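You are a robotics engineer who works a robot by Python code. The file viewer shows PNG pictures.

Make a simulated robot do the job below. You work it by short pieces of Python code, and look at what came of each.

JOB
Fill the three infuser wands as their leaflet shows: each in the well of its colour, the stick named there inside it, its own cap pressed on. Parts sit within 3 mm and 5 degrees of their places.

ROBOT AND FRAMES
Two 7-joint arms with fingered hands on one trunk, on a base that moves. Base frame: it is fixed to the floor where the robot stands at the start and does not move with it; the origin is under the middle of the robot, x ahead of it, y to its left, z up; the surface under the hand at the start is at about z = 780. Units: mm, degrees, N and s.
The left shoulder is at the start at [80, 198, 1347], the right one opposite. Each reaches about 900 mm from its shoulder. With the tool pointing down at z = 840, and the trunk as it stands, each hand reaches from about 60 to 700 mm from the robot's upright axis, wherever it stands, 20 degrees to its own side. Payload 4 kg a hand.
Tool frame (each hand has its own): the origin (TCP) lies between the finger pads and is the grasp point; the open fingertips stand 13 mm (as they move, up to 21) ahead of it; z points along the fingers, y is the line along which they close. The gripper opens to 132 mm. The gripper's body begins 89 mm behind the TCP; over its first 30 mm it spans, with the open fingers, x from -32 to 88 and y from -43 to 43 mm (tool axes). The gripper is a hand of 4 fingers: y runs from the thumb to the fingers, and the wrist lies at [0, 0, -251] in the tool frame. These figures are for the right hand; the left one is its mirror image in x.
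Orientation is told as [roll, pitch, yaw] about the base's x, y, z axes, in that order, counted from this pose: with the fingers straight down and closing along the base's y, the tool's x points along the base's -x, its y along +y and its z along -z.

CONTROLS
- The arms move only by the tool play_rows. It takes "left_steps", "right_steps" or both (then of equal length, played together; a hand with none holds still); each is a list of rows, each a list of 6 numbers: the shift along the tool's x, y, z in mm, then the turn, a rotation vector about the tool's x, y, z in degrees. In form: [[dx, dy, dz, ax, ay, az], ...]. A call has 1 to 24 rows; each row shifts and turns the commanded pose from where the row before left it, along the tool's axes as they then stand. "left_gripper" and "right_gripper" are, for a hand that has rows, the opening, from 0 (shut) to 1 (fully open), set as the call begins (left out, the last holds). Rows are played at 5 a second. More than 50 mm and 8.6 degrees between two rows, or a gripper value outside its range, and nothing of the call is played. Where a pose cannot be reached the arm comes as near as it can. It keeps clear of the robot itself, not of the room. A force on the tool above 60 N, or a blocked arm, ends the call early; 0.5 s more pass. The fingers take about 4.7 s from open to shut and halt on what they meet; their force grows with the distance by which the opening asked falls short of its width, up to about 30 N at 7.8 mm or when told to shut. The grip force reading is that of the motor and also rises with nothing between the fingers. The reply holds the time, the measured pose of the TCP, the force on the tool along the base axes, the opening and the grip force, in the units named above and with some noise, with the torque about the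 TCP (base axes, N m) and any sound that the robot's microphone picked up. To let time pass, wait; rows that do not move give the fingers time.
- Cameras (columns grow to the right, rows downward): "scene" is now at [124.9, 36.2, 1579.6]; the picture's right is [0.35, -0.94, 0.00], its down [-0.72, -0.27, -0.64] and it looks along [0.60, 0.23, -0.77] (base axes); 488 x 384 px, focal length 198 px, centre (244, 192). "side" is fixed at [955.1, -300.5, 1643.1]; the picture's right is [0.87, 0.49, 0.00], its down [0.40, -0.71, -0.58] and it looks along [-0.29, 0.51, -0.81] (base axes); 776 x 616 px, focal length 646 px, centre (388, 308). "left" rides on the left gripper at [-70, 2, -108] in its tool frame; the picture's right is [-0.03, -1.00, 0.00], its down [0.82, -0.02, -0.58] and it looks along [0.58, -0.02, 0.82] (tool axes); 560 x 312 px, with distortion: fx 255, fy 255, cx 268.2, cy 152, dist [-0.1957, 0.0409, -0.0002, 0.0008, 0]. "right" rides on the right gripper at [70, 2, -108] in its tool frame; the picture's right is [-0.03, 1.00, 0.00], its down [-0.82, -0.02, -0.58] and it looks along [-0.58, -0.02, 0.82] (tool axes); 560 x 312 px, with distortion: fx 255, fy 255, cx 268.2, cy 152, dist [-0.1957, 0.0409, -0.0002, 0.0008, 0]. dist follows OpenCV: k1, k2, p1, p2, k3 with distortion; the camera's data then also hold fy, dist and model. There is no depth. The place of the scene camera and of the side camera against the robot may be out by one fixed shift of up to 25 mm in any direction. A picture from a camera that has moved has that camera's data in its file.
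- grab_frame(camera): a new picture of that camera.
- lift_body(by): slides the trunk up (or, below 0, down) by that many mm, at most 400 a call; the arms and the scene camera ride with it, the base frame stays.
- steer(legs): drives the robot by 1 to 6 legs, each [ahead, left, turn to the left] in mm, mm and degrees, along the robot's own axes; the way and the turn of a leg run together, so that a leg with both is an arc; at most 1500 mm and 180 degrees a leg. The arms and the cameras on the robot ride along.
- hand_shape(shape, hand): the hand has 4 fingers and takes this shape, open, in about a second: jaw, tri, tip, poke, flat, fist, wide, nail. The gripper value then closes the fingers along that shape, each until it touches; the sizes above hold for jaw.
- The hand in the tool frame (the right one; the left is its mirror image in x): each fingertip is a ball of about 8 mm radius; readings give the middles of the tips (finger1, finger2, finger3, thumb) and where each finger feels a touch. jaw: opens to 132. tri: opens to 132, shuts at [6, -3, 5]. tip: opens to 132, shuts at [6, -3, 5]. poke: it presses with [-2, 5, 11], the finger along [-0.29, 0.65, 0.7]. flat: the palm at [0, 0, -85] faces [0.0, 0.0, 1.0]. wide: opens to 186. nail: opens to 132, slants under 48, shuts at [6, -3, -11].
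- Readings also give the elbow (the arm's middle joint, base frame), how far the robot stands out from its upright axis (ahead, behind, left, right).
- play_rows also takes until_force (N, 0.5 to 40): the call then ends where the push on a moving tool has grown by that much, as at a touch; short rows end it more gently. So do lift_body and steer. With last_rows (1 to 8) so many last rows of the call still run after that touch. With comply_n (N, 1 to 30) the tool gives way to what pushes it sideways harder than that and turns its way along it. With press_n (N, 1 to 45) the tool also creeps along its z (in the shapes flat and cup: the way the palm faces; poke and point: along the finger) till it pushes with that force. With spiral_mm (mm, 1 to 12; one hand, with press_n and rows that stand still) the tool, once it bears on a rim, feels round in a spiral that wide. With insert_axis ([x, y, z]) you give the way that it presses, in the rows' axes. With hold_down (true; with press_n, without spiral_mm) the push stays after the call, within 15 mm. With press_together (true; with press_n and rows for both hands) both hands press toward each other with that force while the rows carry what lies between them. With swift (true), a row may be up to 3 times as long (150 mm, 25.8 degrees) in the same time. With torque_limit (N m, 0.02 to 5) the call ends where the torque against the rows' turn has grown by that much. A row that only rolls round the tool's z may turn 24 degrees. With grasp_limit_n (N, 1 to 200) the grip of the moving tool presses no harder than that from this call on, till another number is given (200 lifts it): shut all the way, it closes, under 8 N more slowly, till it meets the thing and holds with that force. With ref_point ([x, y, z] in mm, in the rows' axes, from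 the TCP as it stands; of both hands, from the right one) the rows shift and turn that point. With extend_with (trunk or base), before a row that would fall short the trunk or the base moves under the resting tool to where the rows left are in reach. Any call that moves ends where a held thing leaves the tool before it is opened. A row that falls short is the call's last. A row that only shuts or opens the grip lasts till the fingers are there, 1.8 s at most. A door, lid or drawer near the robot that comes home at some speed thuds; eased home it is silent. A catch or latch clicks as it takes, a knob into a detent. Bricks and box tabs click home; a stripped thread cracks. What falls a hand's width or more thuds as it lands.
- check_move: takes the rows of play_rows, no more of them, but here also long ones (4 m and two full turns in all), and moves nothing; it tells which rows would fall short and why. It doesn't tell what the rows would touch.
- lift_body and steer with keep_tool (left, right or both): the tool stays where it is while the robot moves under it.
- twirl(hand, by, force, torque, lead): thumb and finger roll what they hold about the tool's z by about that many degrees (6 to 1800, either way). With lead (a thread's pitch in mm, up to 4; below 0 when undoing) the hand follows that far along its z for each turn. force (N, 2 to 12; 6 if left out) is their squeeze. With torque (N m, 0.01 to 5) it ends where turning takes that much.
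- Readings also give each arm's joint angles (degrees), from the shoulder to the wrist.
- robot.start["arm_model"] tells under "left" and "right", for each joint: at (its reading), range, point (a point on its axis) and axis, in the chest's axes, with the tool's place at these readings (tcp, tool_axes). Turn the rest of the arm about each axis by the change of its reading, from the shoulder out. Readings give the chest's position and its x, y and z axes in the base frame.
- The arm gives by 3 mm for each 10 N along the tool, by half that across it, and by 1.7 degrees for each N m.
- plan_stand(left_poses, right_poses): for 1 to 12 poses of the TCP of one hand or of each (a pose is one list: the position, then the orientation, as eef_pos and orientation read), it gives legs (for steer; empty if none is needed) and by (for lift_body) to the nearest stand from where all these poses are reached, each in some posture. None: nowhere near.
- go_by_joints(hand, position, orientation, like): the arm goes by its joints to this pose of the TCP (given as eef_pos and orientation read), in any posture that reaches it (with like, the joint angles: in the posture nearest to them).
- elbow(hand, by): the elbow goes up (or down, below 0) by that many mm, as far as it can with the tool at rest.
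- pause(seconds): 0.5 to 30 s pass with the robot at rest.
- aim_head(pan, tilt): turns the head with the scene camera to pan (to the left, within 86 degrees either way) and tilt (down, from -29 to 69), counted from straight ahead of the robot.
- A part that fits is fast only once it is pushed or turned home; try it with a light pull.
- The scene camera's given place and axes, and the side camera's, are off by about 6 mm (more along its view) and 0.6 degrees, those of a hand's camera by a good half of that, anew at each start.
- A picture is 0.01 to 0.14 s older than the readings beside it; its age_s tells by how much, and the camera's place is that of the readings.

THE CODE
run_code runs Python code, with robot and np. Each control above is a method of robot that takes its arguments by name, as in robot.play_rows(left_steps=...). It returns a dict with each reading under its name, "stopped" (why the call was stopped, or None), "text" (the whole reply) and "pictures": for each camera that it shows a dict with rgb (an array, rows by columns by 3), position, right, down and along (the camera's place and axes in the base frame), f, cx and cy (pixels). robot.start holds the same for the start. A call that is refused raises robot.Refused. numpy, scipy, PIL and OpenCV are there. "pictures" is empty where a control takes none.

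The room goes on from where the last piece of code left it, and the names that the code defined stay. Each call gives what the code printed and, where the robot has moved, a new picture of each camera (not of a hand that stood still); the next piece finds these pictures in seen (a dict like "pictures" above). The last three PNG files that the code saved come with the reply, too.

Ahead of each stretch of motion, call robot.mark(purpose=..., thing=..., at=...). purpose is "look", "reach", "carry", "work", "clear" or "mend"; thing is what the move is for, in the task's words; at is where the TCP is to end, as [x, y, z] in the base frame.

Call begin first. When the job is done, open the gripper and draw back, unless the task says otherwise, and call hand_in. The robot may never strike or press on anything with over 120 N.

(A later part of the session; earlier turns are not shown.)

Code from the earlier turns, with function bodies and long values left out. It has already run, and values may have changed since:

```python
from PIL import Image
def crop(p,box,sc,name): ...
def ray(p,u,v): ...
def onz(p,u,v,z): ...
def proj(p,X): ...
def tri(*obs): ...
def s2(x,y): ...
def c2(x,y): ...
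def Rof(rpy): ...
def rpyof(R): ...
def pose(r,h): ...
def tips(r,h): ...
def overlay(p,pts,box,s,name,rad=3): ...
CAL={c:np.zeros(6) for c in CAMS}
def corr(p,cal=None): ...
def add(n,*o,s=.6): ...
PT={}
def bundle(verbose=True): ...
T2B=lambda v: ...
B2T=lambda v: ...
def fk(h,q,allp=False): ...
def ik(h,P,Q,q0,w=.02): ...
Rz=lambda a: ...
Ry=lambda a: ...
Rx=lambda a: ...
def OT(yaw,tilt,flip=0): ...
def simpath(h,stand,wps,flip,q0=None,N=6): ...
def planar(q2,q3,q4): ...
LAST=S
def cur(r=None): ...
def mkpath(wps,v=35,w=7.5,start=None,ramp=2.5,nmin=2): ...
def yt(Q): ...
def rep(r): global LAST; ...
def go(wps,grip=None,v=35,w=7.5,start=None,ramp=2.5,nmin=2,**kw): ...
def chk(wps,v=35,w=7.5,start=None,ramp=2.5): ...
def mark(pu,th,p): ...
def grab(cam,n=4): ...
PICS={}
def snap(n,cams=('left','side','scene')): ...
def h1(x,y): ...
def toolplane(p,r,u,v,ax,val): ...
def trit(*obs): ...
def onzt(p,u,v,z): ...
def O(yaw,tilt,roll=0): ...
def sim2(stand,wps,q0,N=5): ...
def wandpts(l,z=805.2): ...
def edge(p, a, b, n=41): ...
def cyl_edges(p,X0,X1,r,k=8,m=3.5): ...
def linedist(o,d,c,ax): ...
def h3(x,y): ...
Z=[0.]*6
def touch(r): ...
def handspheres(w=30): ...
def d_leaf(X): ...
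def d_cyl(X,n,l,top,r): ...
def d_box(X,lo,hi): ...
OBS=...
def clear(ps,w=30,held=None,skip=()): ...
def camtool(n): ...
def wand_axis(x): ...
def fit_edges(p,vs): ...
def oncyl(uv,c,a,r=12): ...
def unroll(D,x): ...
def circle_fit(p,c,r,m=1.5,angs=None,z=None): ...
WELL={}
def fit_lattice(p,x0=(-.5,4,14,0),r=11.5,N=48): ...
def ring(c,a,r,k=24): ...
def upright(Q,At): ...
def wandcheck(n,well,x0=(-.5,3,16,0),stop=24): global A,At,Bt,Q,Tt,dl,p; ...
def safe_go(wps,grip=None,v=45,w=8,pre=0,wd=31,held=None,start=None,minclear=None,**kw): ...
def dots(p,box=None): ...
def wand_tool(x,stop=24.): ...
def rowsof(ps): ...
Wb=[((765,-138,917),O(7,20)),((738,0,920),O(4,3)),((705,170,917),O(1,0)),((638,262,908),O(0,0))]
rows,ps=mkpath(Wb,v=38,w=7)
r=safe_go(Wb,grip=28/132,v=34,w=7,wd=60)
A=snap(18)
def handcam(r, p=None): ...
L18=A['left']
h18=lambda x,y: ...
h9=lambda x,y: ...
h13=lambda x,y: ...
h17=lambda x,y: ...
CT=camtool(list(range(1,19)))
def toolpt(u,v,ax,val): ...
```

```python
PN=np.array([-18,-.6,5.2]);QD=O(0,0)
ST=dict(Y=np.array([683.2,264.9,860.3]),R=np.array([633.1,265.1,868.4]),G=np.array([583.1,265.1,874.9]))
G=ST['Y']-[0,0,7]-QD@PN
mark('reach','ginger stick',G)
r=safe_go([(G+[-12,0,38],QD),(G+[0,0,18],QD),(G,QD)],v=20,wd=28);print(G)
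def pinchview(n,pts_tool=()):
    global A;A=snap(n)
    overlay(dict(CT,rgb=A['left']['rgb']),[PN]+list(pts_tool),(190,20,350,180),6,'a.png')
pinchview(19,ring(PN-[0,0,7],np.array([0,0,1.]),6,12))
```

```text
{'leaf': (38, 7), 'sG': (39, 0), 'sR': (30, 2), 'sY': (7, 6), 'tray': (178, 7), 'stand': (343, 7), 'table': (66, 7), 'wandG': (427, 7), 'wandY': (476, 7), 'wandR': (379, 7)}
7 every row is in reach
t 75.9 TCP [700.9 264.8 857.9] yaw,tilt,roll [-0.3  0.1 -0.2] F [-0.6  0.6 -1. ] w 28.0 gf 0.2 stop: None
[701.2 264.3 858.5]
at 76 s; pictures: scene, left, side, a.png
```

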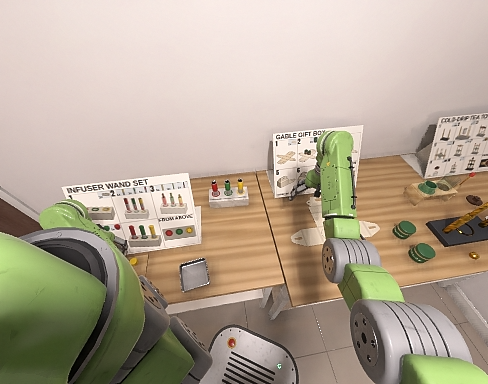

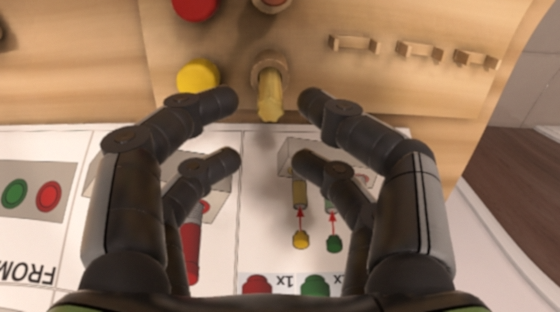

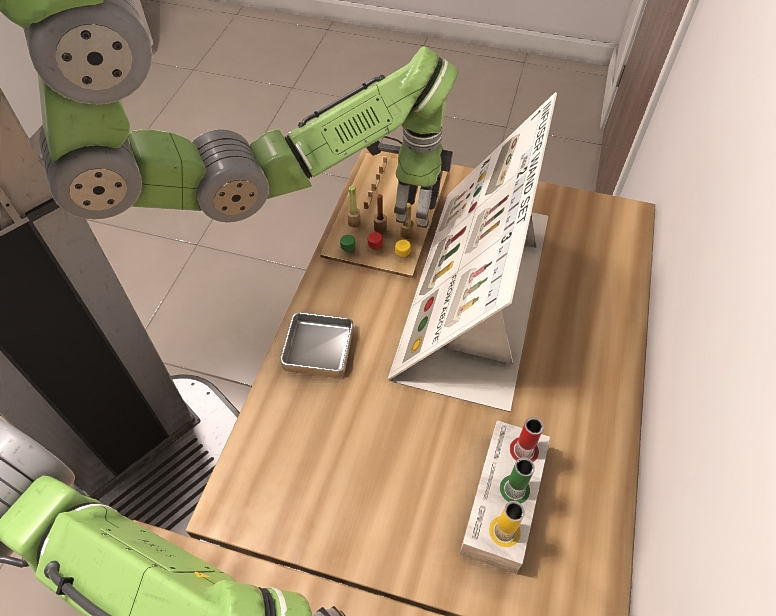

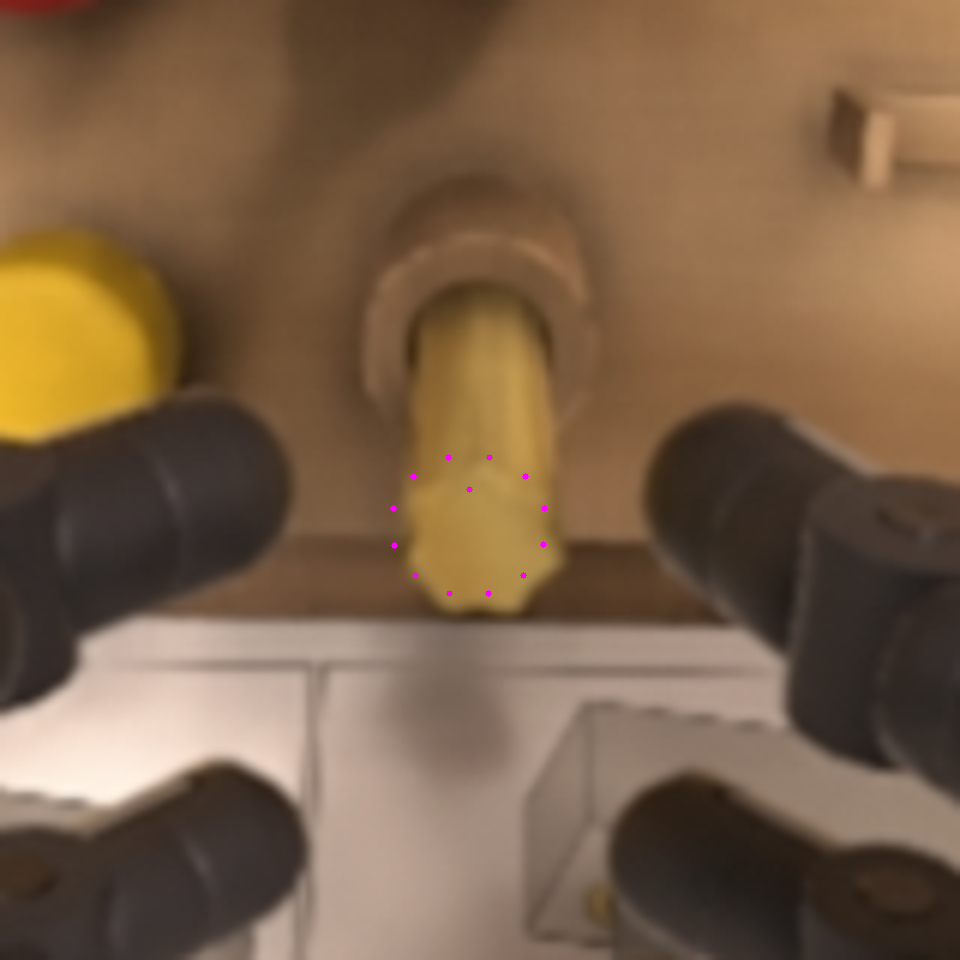

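```python
pv=lambda x,y:(190+x/6,20+y/6)
a=toolpt(*pv(485,540),2,-2.2);b=toolpt(*pv(481,342),2,43.3);print(a,b)
d=(a*.7+b*.3)-PN
r=rep(robot.play_rows(left_steps=[[float(d[0]),float(d[1]),0,0,0,0],Z,Z],left_gripper=0,grasp_limit_n=8));touch(r)
pinchview(20,ring(PN-[0,0,7],np.array([0,0,1.]),6,12))
```

```text
[-17.1  -1.9  -2.2] [-17.6  -1.9  43.3]
t 77.0 TCP [703.2 265.7 857.5] yaw,tilt,roll [-0.4  0.1 -0.2] F [-0.1  0.   0. ] w 5.2 gf 0.1 stop: None
['left_fingertips: [[-18.3, 14.6, 6.2], [18.5, 8.5, 6.0], [17.9, -9.2, 5.0], [-18.5, -13.6, 5.7]]', 'left_touch: [[-19.5, 7.0, 6.5], -, -, [-20.2, -6.3, 5.9]]']
at 77 s; pictures: scene, left, side, a.png
```

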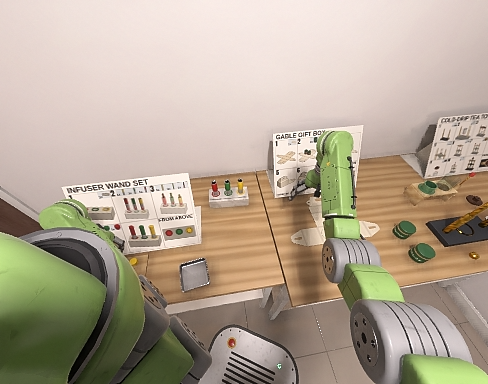

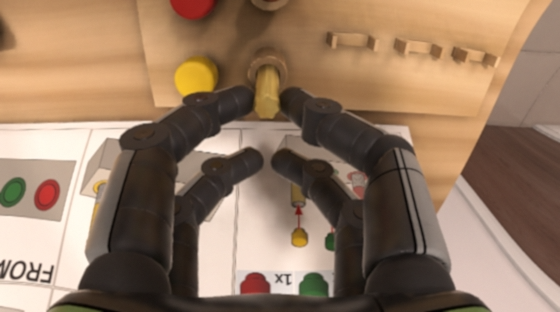

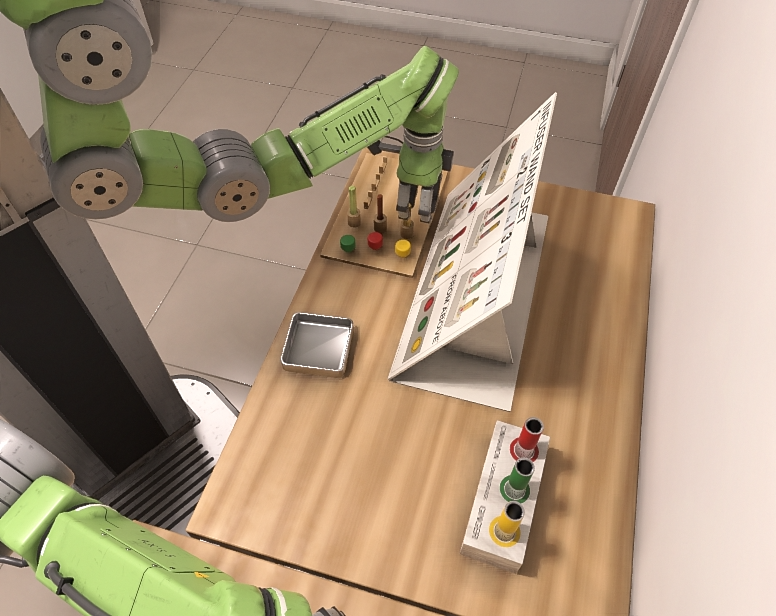

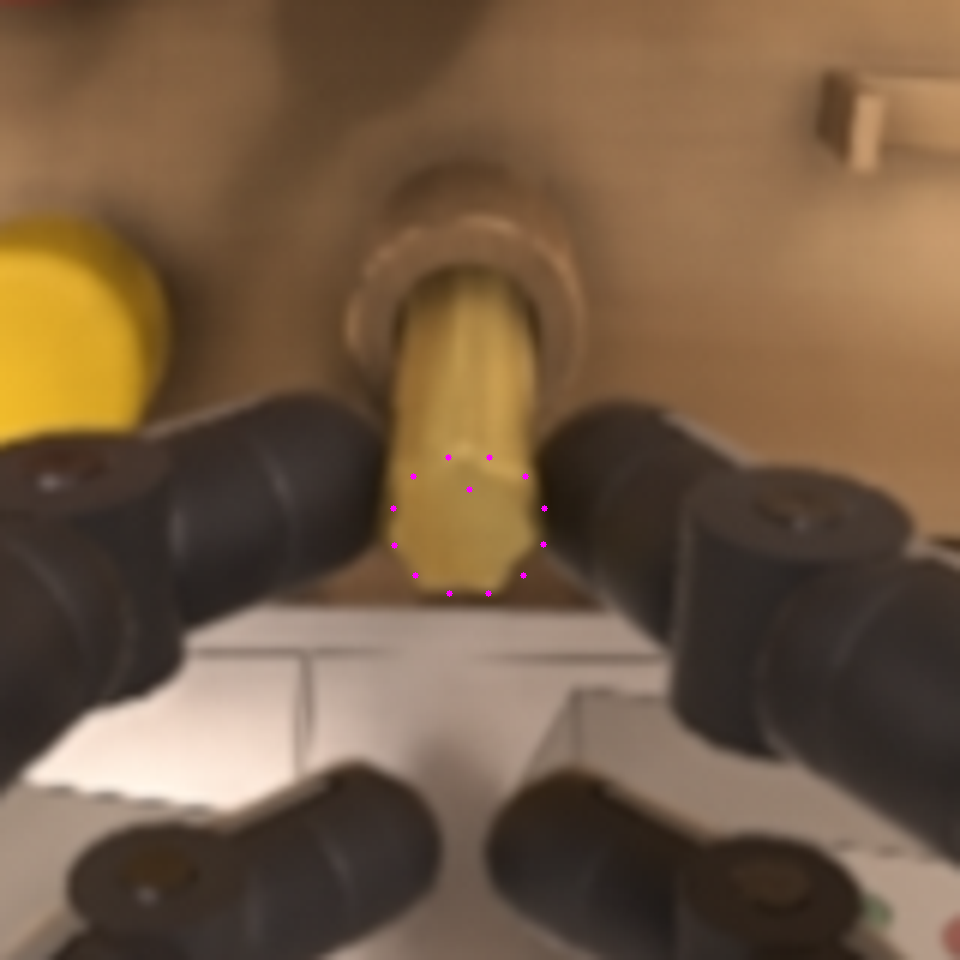

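```python
r=rep(robot.pause(seconds=0.5));touch(r)
pinchview(21,ring(PN-[0,0,7],np.array([0,0,1.]),6,12))
```

```text
t 77.5 TCP [703.2 265.8 857. ] yaw,tilt,roll [-0.4  0.1 -0.2] F [0.5 0.2 0.4] w 4.0 gf 3.9 stop: None
['left_fingertips: [[-17.9, 12.4, 5.7], [17.8, 5.7, 4.7], [18.5, -6.8, 5.3], [-18.5, -12.2, 5.7]]', 'left_touch: [[-19.8, 6.1, 6.0], -, -, [-20.3, -5.9, 4.4]]']
at 77 s; pictures: scene, side, a.png
```

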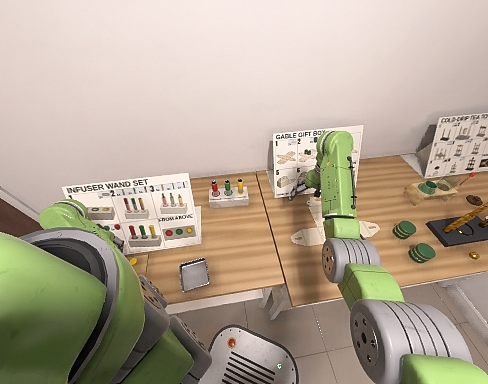

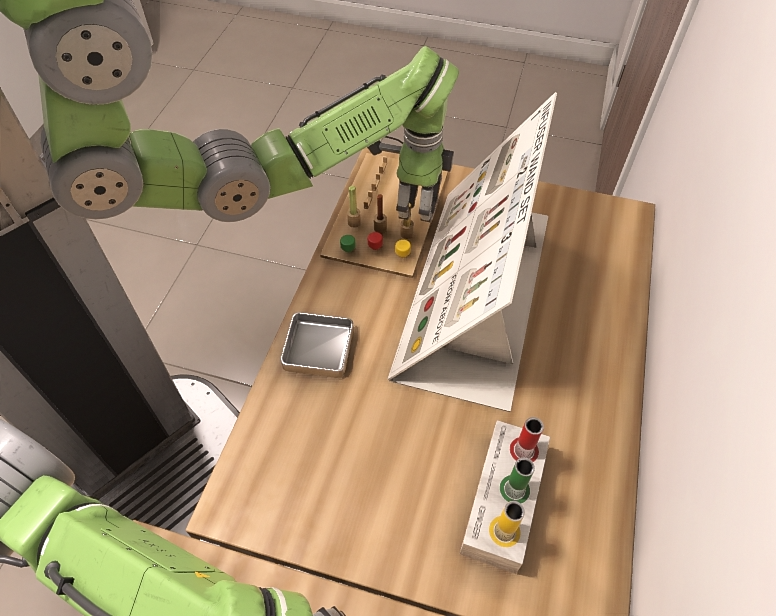

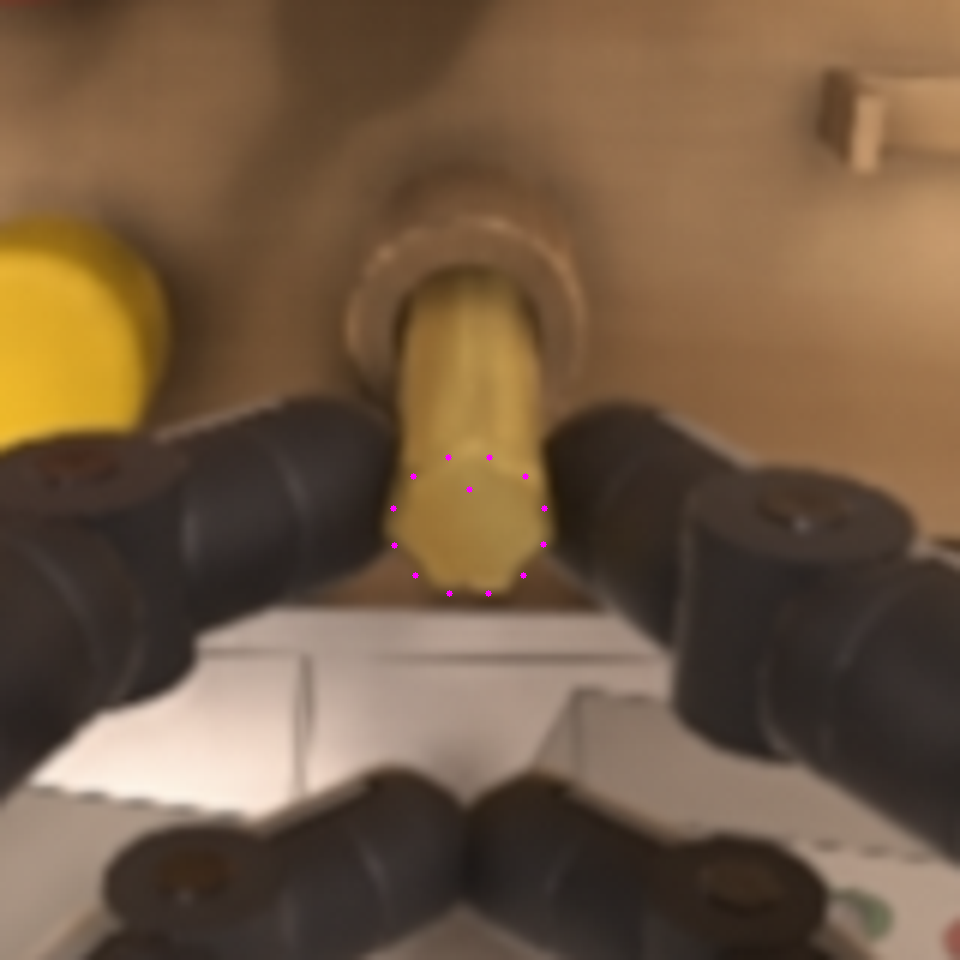

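```python
ZT=907.5
def mouths(A):
    out={}
    for k in 'RGY':
        c=circle_fit(A['side'],np.r_[WELL[k][:2]+[0,-.8],ZT],9.4,1.5);out[k]=c[0];print(k,c)
    return out
MO=mouths(A)
def carry_stick(k,zb,name,lift=40):
    p,Q=cur();held=np.array([[-18,-.6,z,7] for z in np.linspace(15,zb-6,4)])
    hov=MO[k]-[1.5,.5,0]+[0,0,14]-QD@np.array([-18,-.6,zb]);zc=max(835+zb,p[2]+lift+8)
    W=[(p+[0,0,lift*.5],Q),(p+[0,0,lift],Q),((712,170,zc+3),QD),((742,0,zc+8),QD),((800,-150,zc+35),QD),((880,min(-150,hov[1]),hov[2]-3),QD),(hov,QD)]
    mark('carry',name,hov-[0,0,zb-2]);r=safe_go(W,v=40,wd=10,held=held);touch(r);print(hov,r['left_joint angles'],r['chest position'])
del OBS['sY']
carry_stick('Y',72,'ginger stick into the yellow wand')
pinchview(22,ring(cur()[1].T@(MO['Y']-cur()[0]),np.array([0,0,1.]),9.4,12))
overlay(corr(A['side']),[T2B(cur()[0]+cur()[1]@np.array([-18,-.6,z])) for z in (-2,72)],(470,430,560,550),8,'b.png')
```

```text
R (array([ 949.6, -111. ,  907.5]), 9.18, 0.15)
G (array([ 946.7, -168.7,  907.5]), 9.4, 0.21)
Y (array([ 943.8, -226.3,  907.5]), 9.48, 0.14)
{'leaf': (22, 10), 'sG': (76, 0), 'sR': (40, 0), 'tray': (53, 7), 'stand': (88, 17), 'table': (4, 0), 'wandG': (42, 19), 'wandY': (11, 18), 'wandR': (98, 19)}
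19 every row is in reach
t 82.5 TCP [ 959.5 -228.4  992.1] yaw,tilt,roll [ 0.2 -0.   0.4] F [-0.5  0.5 -0.5] w 3.4 gf 8.1 stop: None
['left_fingertips: [[-17.9, 12.4, 5.7], [17.5, 5.0, 3.8], [18.2, -5.8, 3.9], [-18.0, -10.9, 5.5]]', 'left_touch: [[-20.4, 6.7, 5.6], -, -, [-20.0, -6.2, 4.7]]']
[ 960.3 -227.4  993.5] [7.7, 50.3, 30.9, 25.0, 129.4, 134.8, 61.9] [257.9, -76.5, 1293.2]
at 82 s; pictures: scene, left, side, a.png, b.png
```

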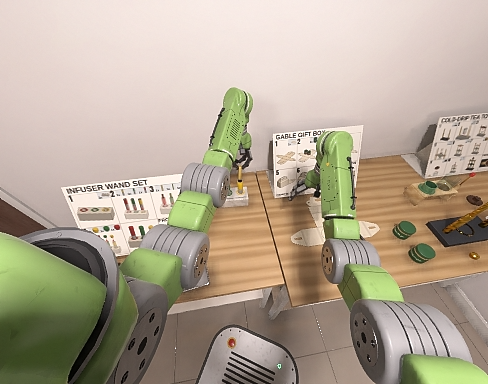

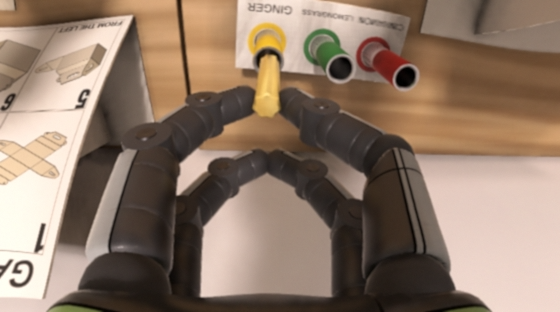

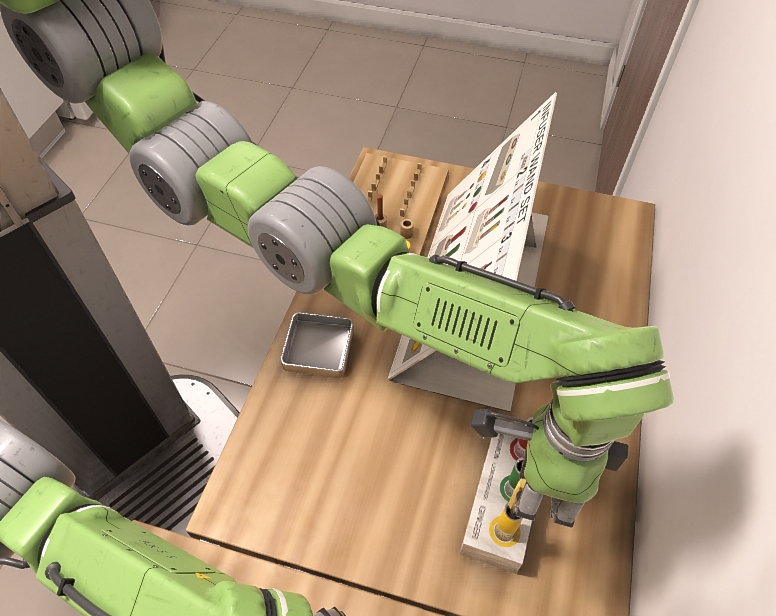

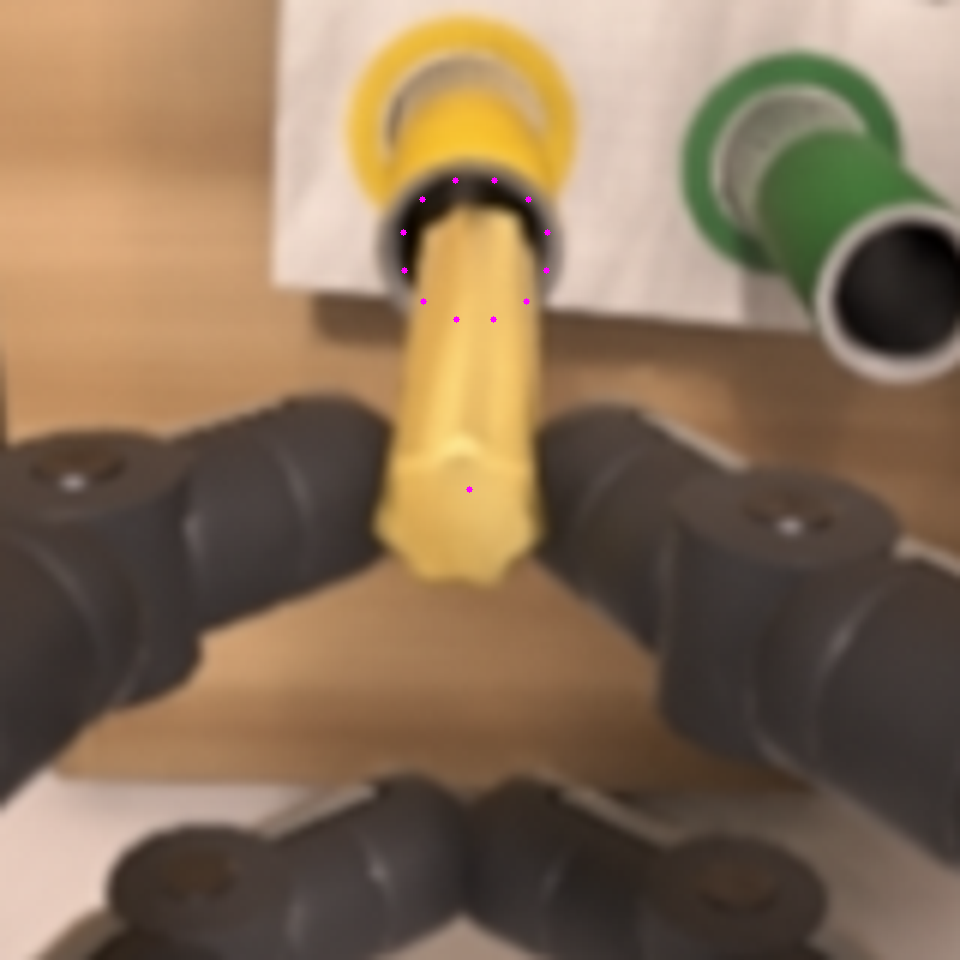

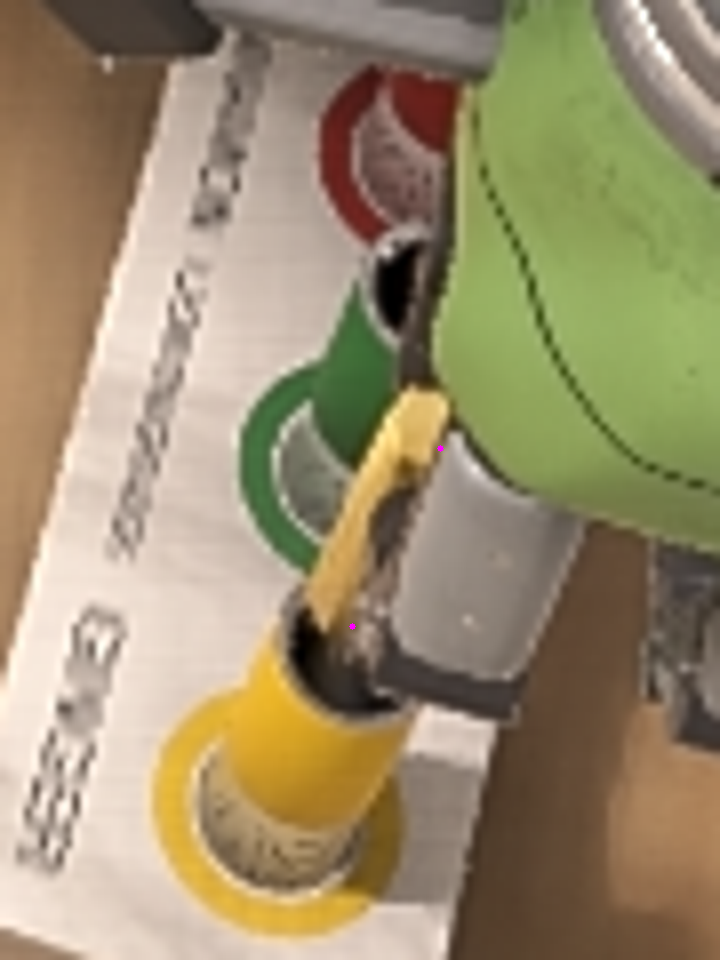

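```python
def insert_stick(bot,mouth,top,zb):
    p,Q=cur();zm=p[2]-ZT
    b=toolpt(*pv(*bot),2,zb);m=toolpt(*pv(*mouth),2,zm);t=toolpt(*pv(*top),2,-2.2);print(b,m,t)
    d1=Q@(m-b);d2=Q@(m-(t*.75+b*.25))
    assert np.hypot(*d1[:2])<12
    r=go([(p+[d1[0],d1[1],d1[2]+4],Q),(np.r_[p[:2]+d2[:2],ZT+15.5],Q)],v=9,ramp=2,until_force=3);touch(r)
insert_stick((475,255),(470,249),(460,512),72)
pinchview(23)
```

```text
[-18.7  -1.4  72. ] [-16.   -0.9  84.6] [-19.4   0.1  -2.2]
t 86.6 TCP [ 963.8 -227.4  924. ] yaw,tilt,roll [ 0.3 -0.   0.4] F [ 0.2  0.1 -0.9] w 3.4 gf 7.3 stop: None
['left_fingertips: [[-17.9, 12.4, 5.7], [17.5, 5.0, 3.8], [18.2, -5.8, 3.9], [-18.0, -10.9, 5.5]]', 'left_touch: [[-20.0, 6.9, 6.3], -, -, [-20.8, -6.7, 5.2]]']
at 87 s; pictures: scene, left, side, a.png
```

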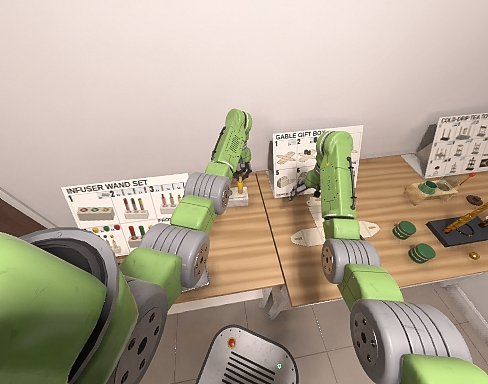

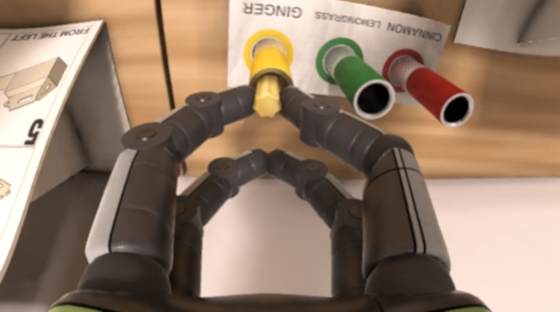

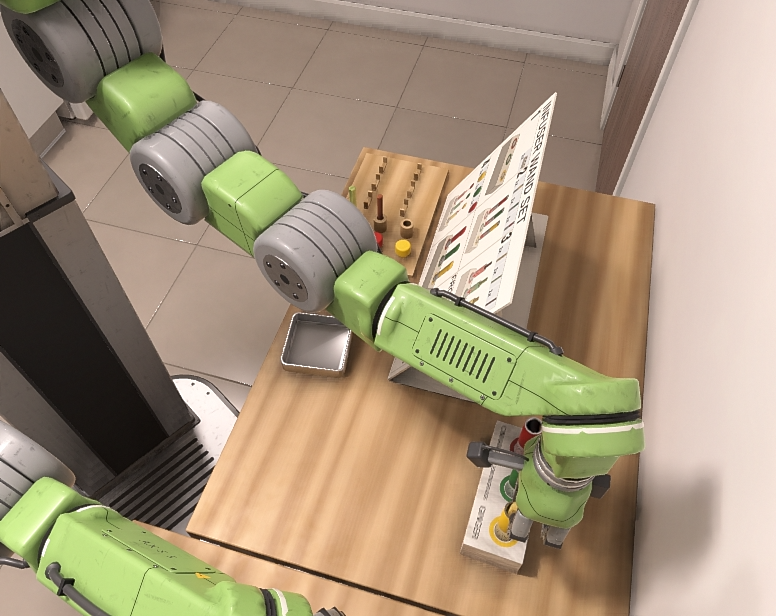

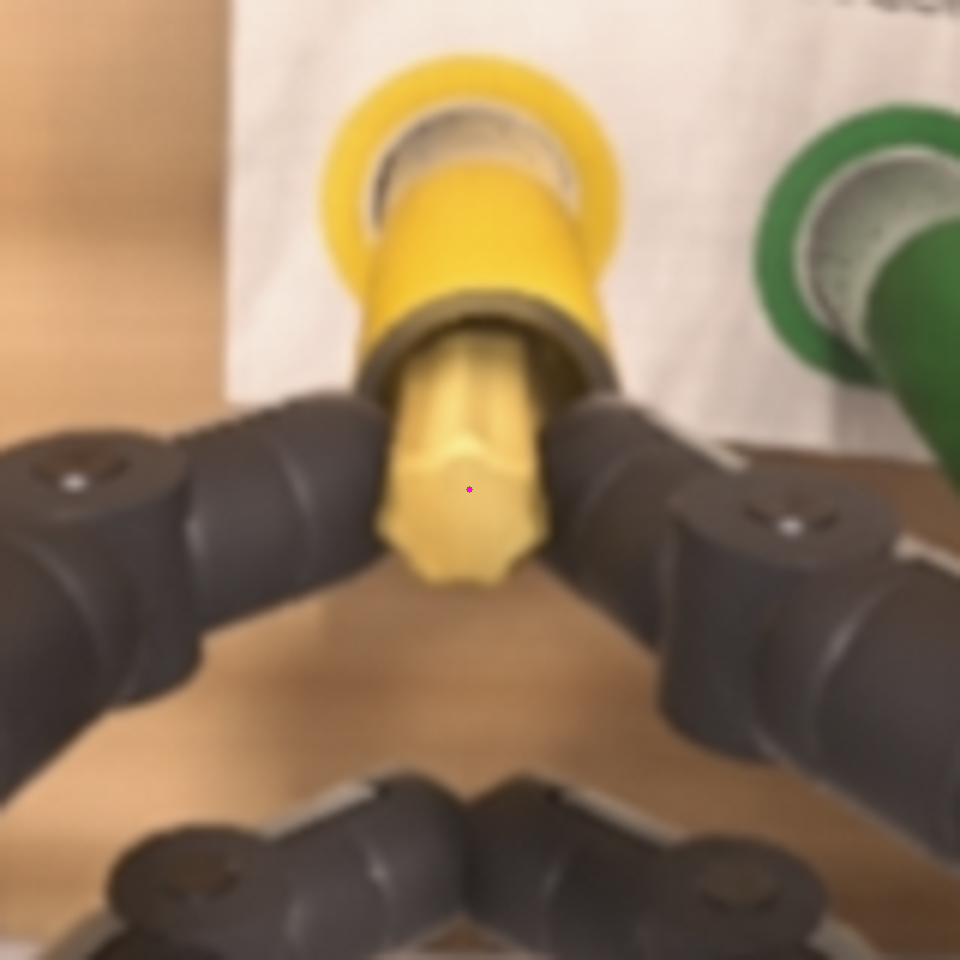

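```python
mark('clear','ginger stick',cur()[0])
r=rep(robot.play_rows(left_steps=[Z],left_gripper=26/132));touch(r);print([l for l in r['text'].split('\n') if not l.startswith(('left','right'))])
pinchview(24);Image.open('a.png').save('b.png')
def back_to(G,hover=22,grip=None,wd=26):
    p,Q=cur();z=max(925,G[2]+45)
    W=[(p+[-8,0,16],Q),((865,min(-150,p[1]),945),QD),((790,-135,938),QD),((742,0,z),QD),((705,165,max(G[2]+48,870)),QD),(G+[0,0,hover],QD)]
    return W
G=ST['R']-[0,0,7]-QD@PN+[.3,.5,0]
mark('reach','cinnamon stick',G)
r=safe_go(back_to(G),wd=26);print(G)
p,Q=cur();pinchview(25,ring(Q.T@(ST['R']-p),np.array([0,0,1.]),5,12))
```

```text
t 88.0 TCP [ 963.9 -227.4  923.9] yaw,tilt,roll [ 0.2 -0.   0.4] F [-0.5 -0.2  0.3] w 25.0 gf 0.0 stop: None
['left_fingertips: [[-17.6, 21.1, 4.8], [17.7, 20.7, 5.0], [17.7, -19.6, 5.2], [-18.1, -21.2, 4.5]]']
['time_s: 88.0', 'trunk travel left (down, up): [-703.0, 137.0]', 'robot x, y, heading: [255.3, -77.0, -16.4]', 'stands out: [748.0, 275.0, 347.0, 281.0]', 'chest position: [257.9, -76.6, 1293.2]', 'chest axes: [[0.9589, -0.2836, -0.0039], [0.2836, 0.9589, -0.0008], [0.004, -0.0003, 1.0]]', 'head pan, tilt: [20.7, 50.0]']
{'leaf': (24, 8), 'sG': (41, 17), 'sR': (12, 16), 'tray': (109, 11), 'stand': (79, 0), 'table': (96, 17), 'wandG': (18, 0), 'wandY': (5, 0), 'wandR': (64, 0)}
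17 every row is in reach
t 91.9 TCP [651.2 264.7 887.4] yaw,tilt,roll [ 0.1  0.1 -0.5] F [-0.5  0.4  0.5] w 25.1 gf 0.0 stop: None
[651.4 265.  866.6]
at 92 s; pictures: scene, left, side, b.png, a.png
```

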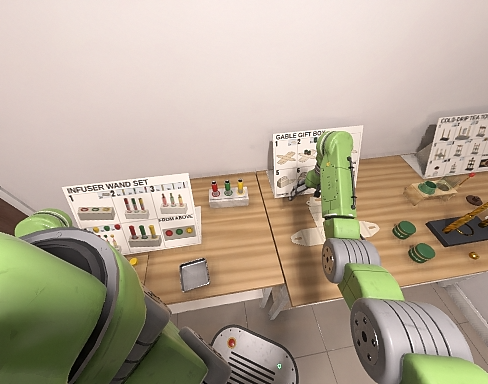

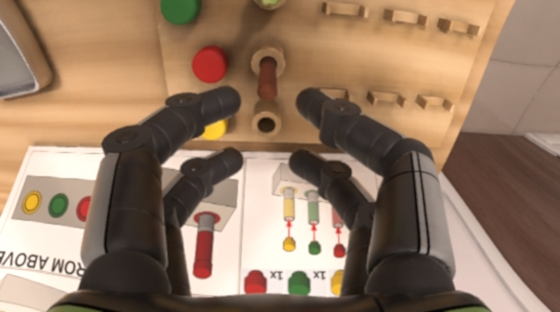

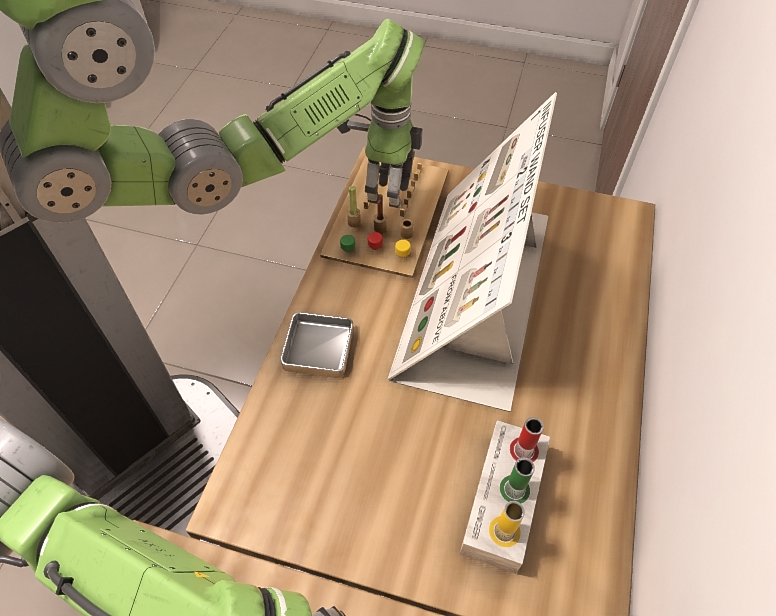

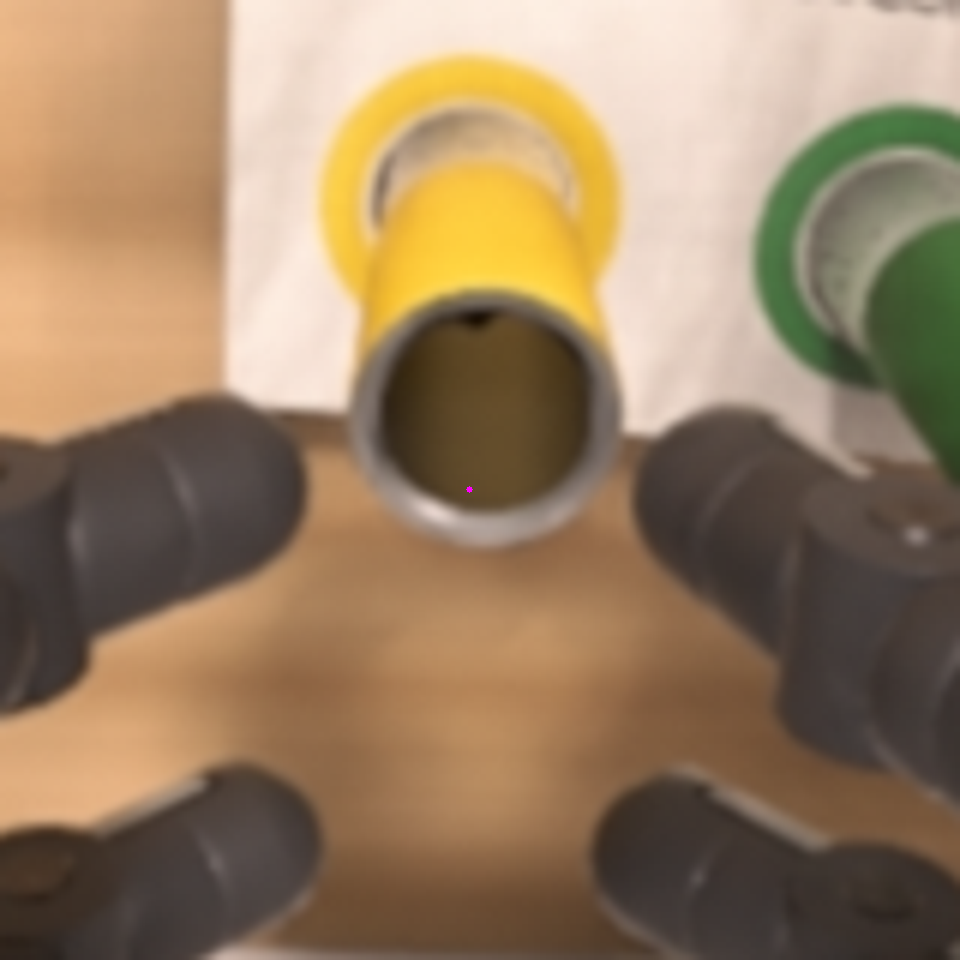

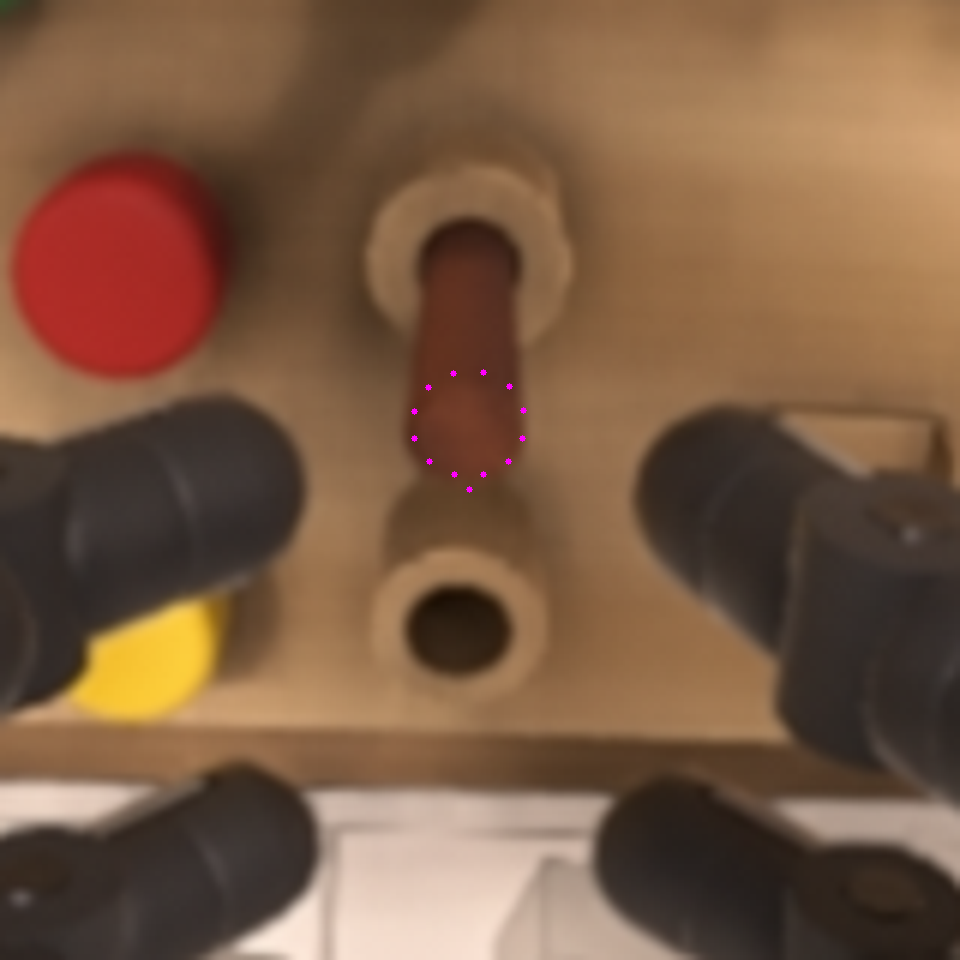

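```python
def pinch_stick(k,top,hold,rad):
    p,Q=cur();zt=p[2]-ST[k][2]
    a=toolpt(*pv(*top),2,zt);b=toolpt(*pv(*hold),2,p[2]-815);print(a,b)
    c=p+Q@a;c2_=p+Q@b;c[:2]=c[:2]*.8+c2_[:2]*.2
    r=go([(c-[0,0,7]-QD@PN,QD)],v=12,ramp=2)
    r=rep(robot.play_rows(left_steps=[Z,Z,Z],left_gripper=0,grasp_limit_n=8));touch(r)
pinch_stick('R',(467,427),(469,263),5)
pinchview(26,ring(PN-[0,0,7],np.array([0,0,1.]),5.2,12))
```

```text
[-17.9  -0.5  19. ] [-17.6  -0.8  72.4]
t 93.6 TCP [651.  263.5 863.9] yaw,tilt,roll [-0.4 -0.   0.1] F [ 1.1 -0.2 -1.5] w 25.1 gf 0.1 stop: None
t 95.4 TCP [651.  263.5 864.1] yaw,tilt,roll [-0.4 -0.   0.1] F [-0.9  0.3 -0.9] w 1.6 gf 7.8 stop: None
['left_fingertips: [[-18.3, 11.4, 5.7], [18.0, 5.5, 4.0], [17.0, -6.2, 4.3], [-19.3, -8.9, 5.9]]', 'left_touch: [[-19.3, 6.2, 6.5], -, -, [-19.1, -4.7, 6.4]]']
at 95 s; pictures: scene, left, side, a.png
```

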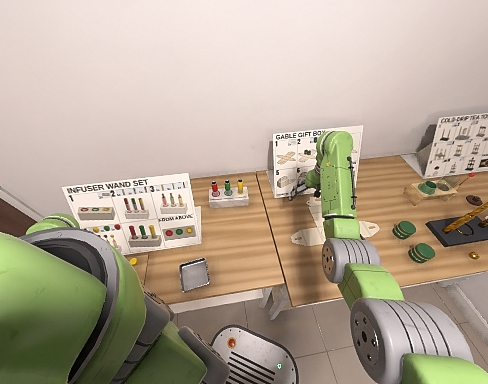

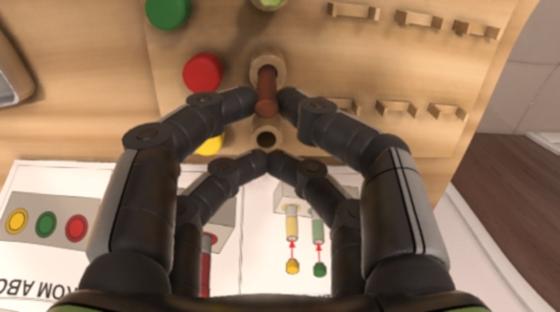

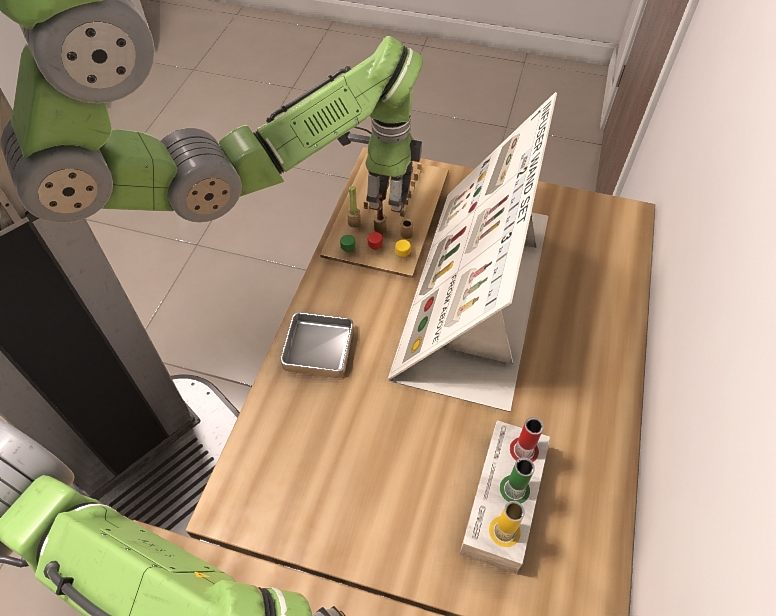

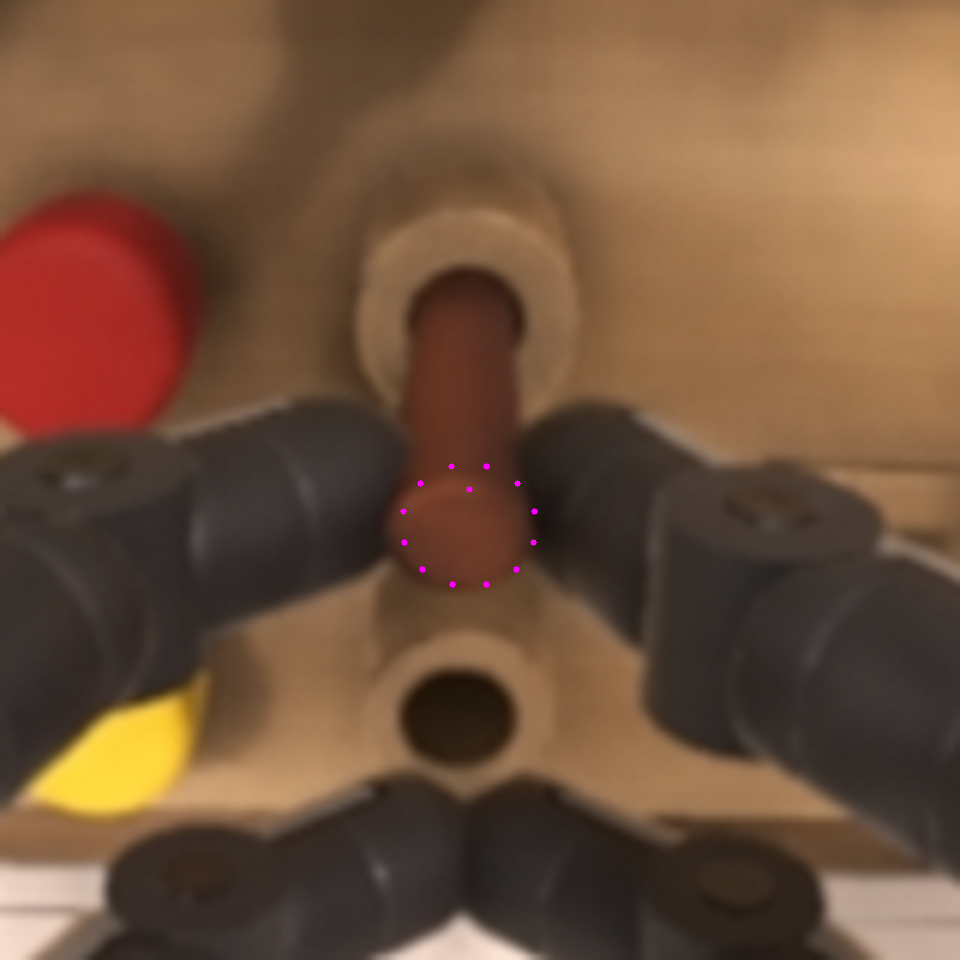

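```python
del OBS['sR']
carry_stick('R',78.5,'cinnamon stick into the red wand')
p,Q=cur();pinchview(27,ring(Q.T@(MO['R']-p),np.array([0,0,1.]),9.4,12))
overlay(corr(A['side']),[T2B(p+Q@np.array([-18,-.6,z])) for z in (-2,78)],(480,360,570,480),8,'b.png')
```

```text
{'leaf': (26, 11), 'sG': (37, 0), 'tray': (54, 8), 'stand': (88, 18), 'table': (5, 0), 'wandG': (33, 18), 'wandY': (82, 18), 'wandR': (11, 19)}
20 every row is in reach
t 100.0 TCP [ 968.2 -111.2  997.8] yaw,tilt,roll [ 0.  -0.   0.3] F [-0.4 -0.4 -0.6] w 1.5 gf 8.3 stop: None
['left_fingertips: [[-17.4, 12.0, 6.1], [18.0, 5.5, 4.0], [17.0, -6.2, 4.3], [-19.3, -8.9, 5.9]]', 'left_touch: [[-18.9, 5.9, 5.5], -, -, [-19.5, -4.4, 5.2]]']
[ 966.1 -112.1 1000. ] [18.7, 39.6, 46.5, 22.3, 126.7, 138.7, 48.1] [257.7, -75.9, 1295.4]
at 100 s; pictures: scene, left, side, a.png, b.png
```

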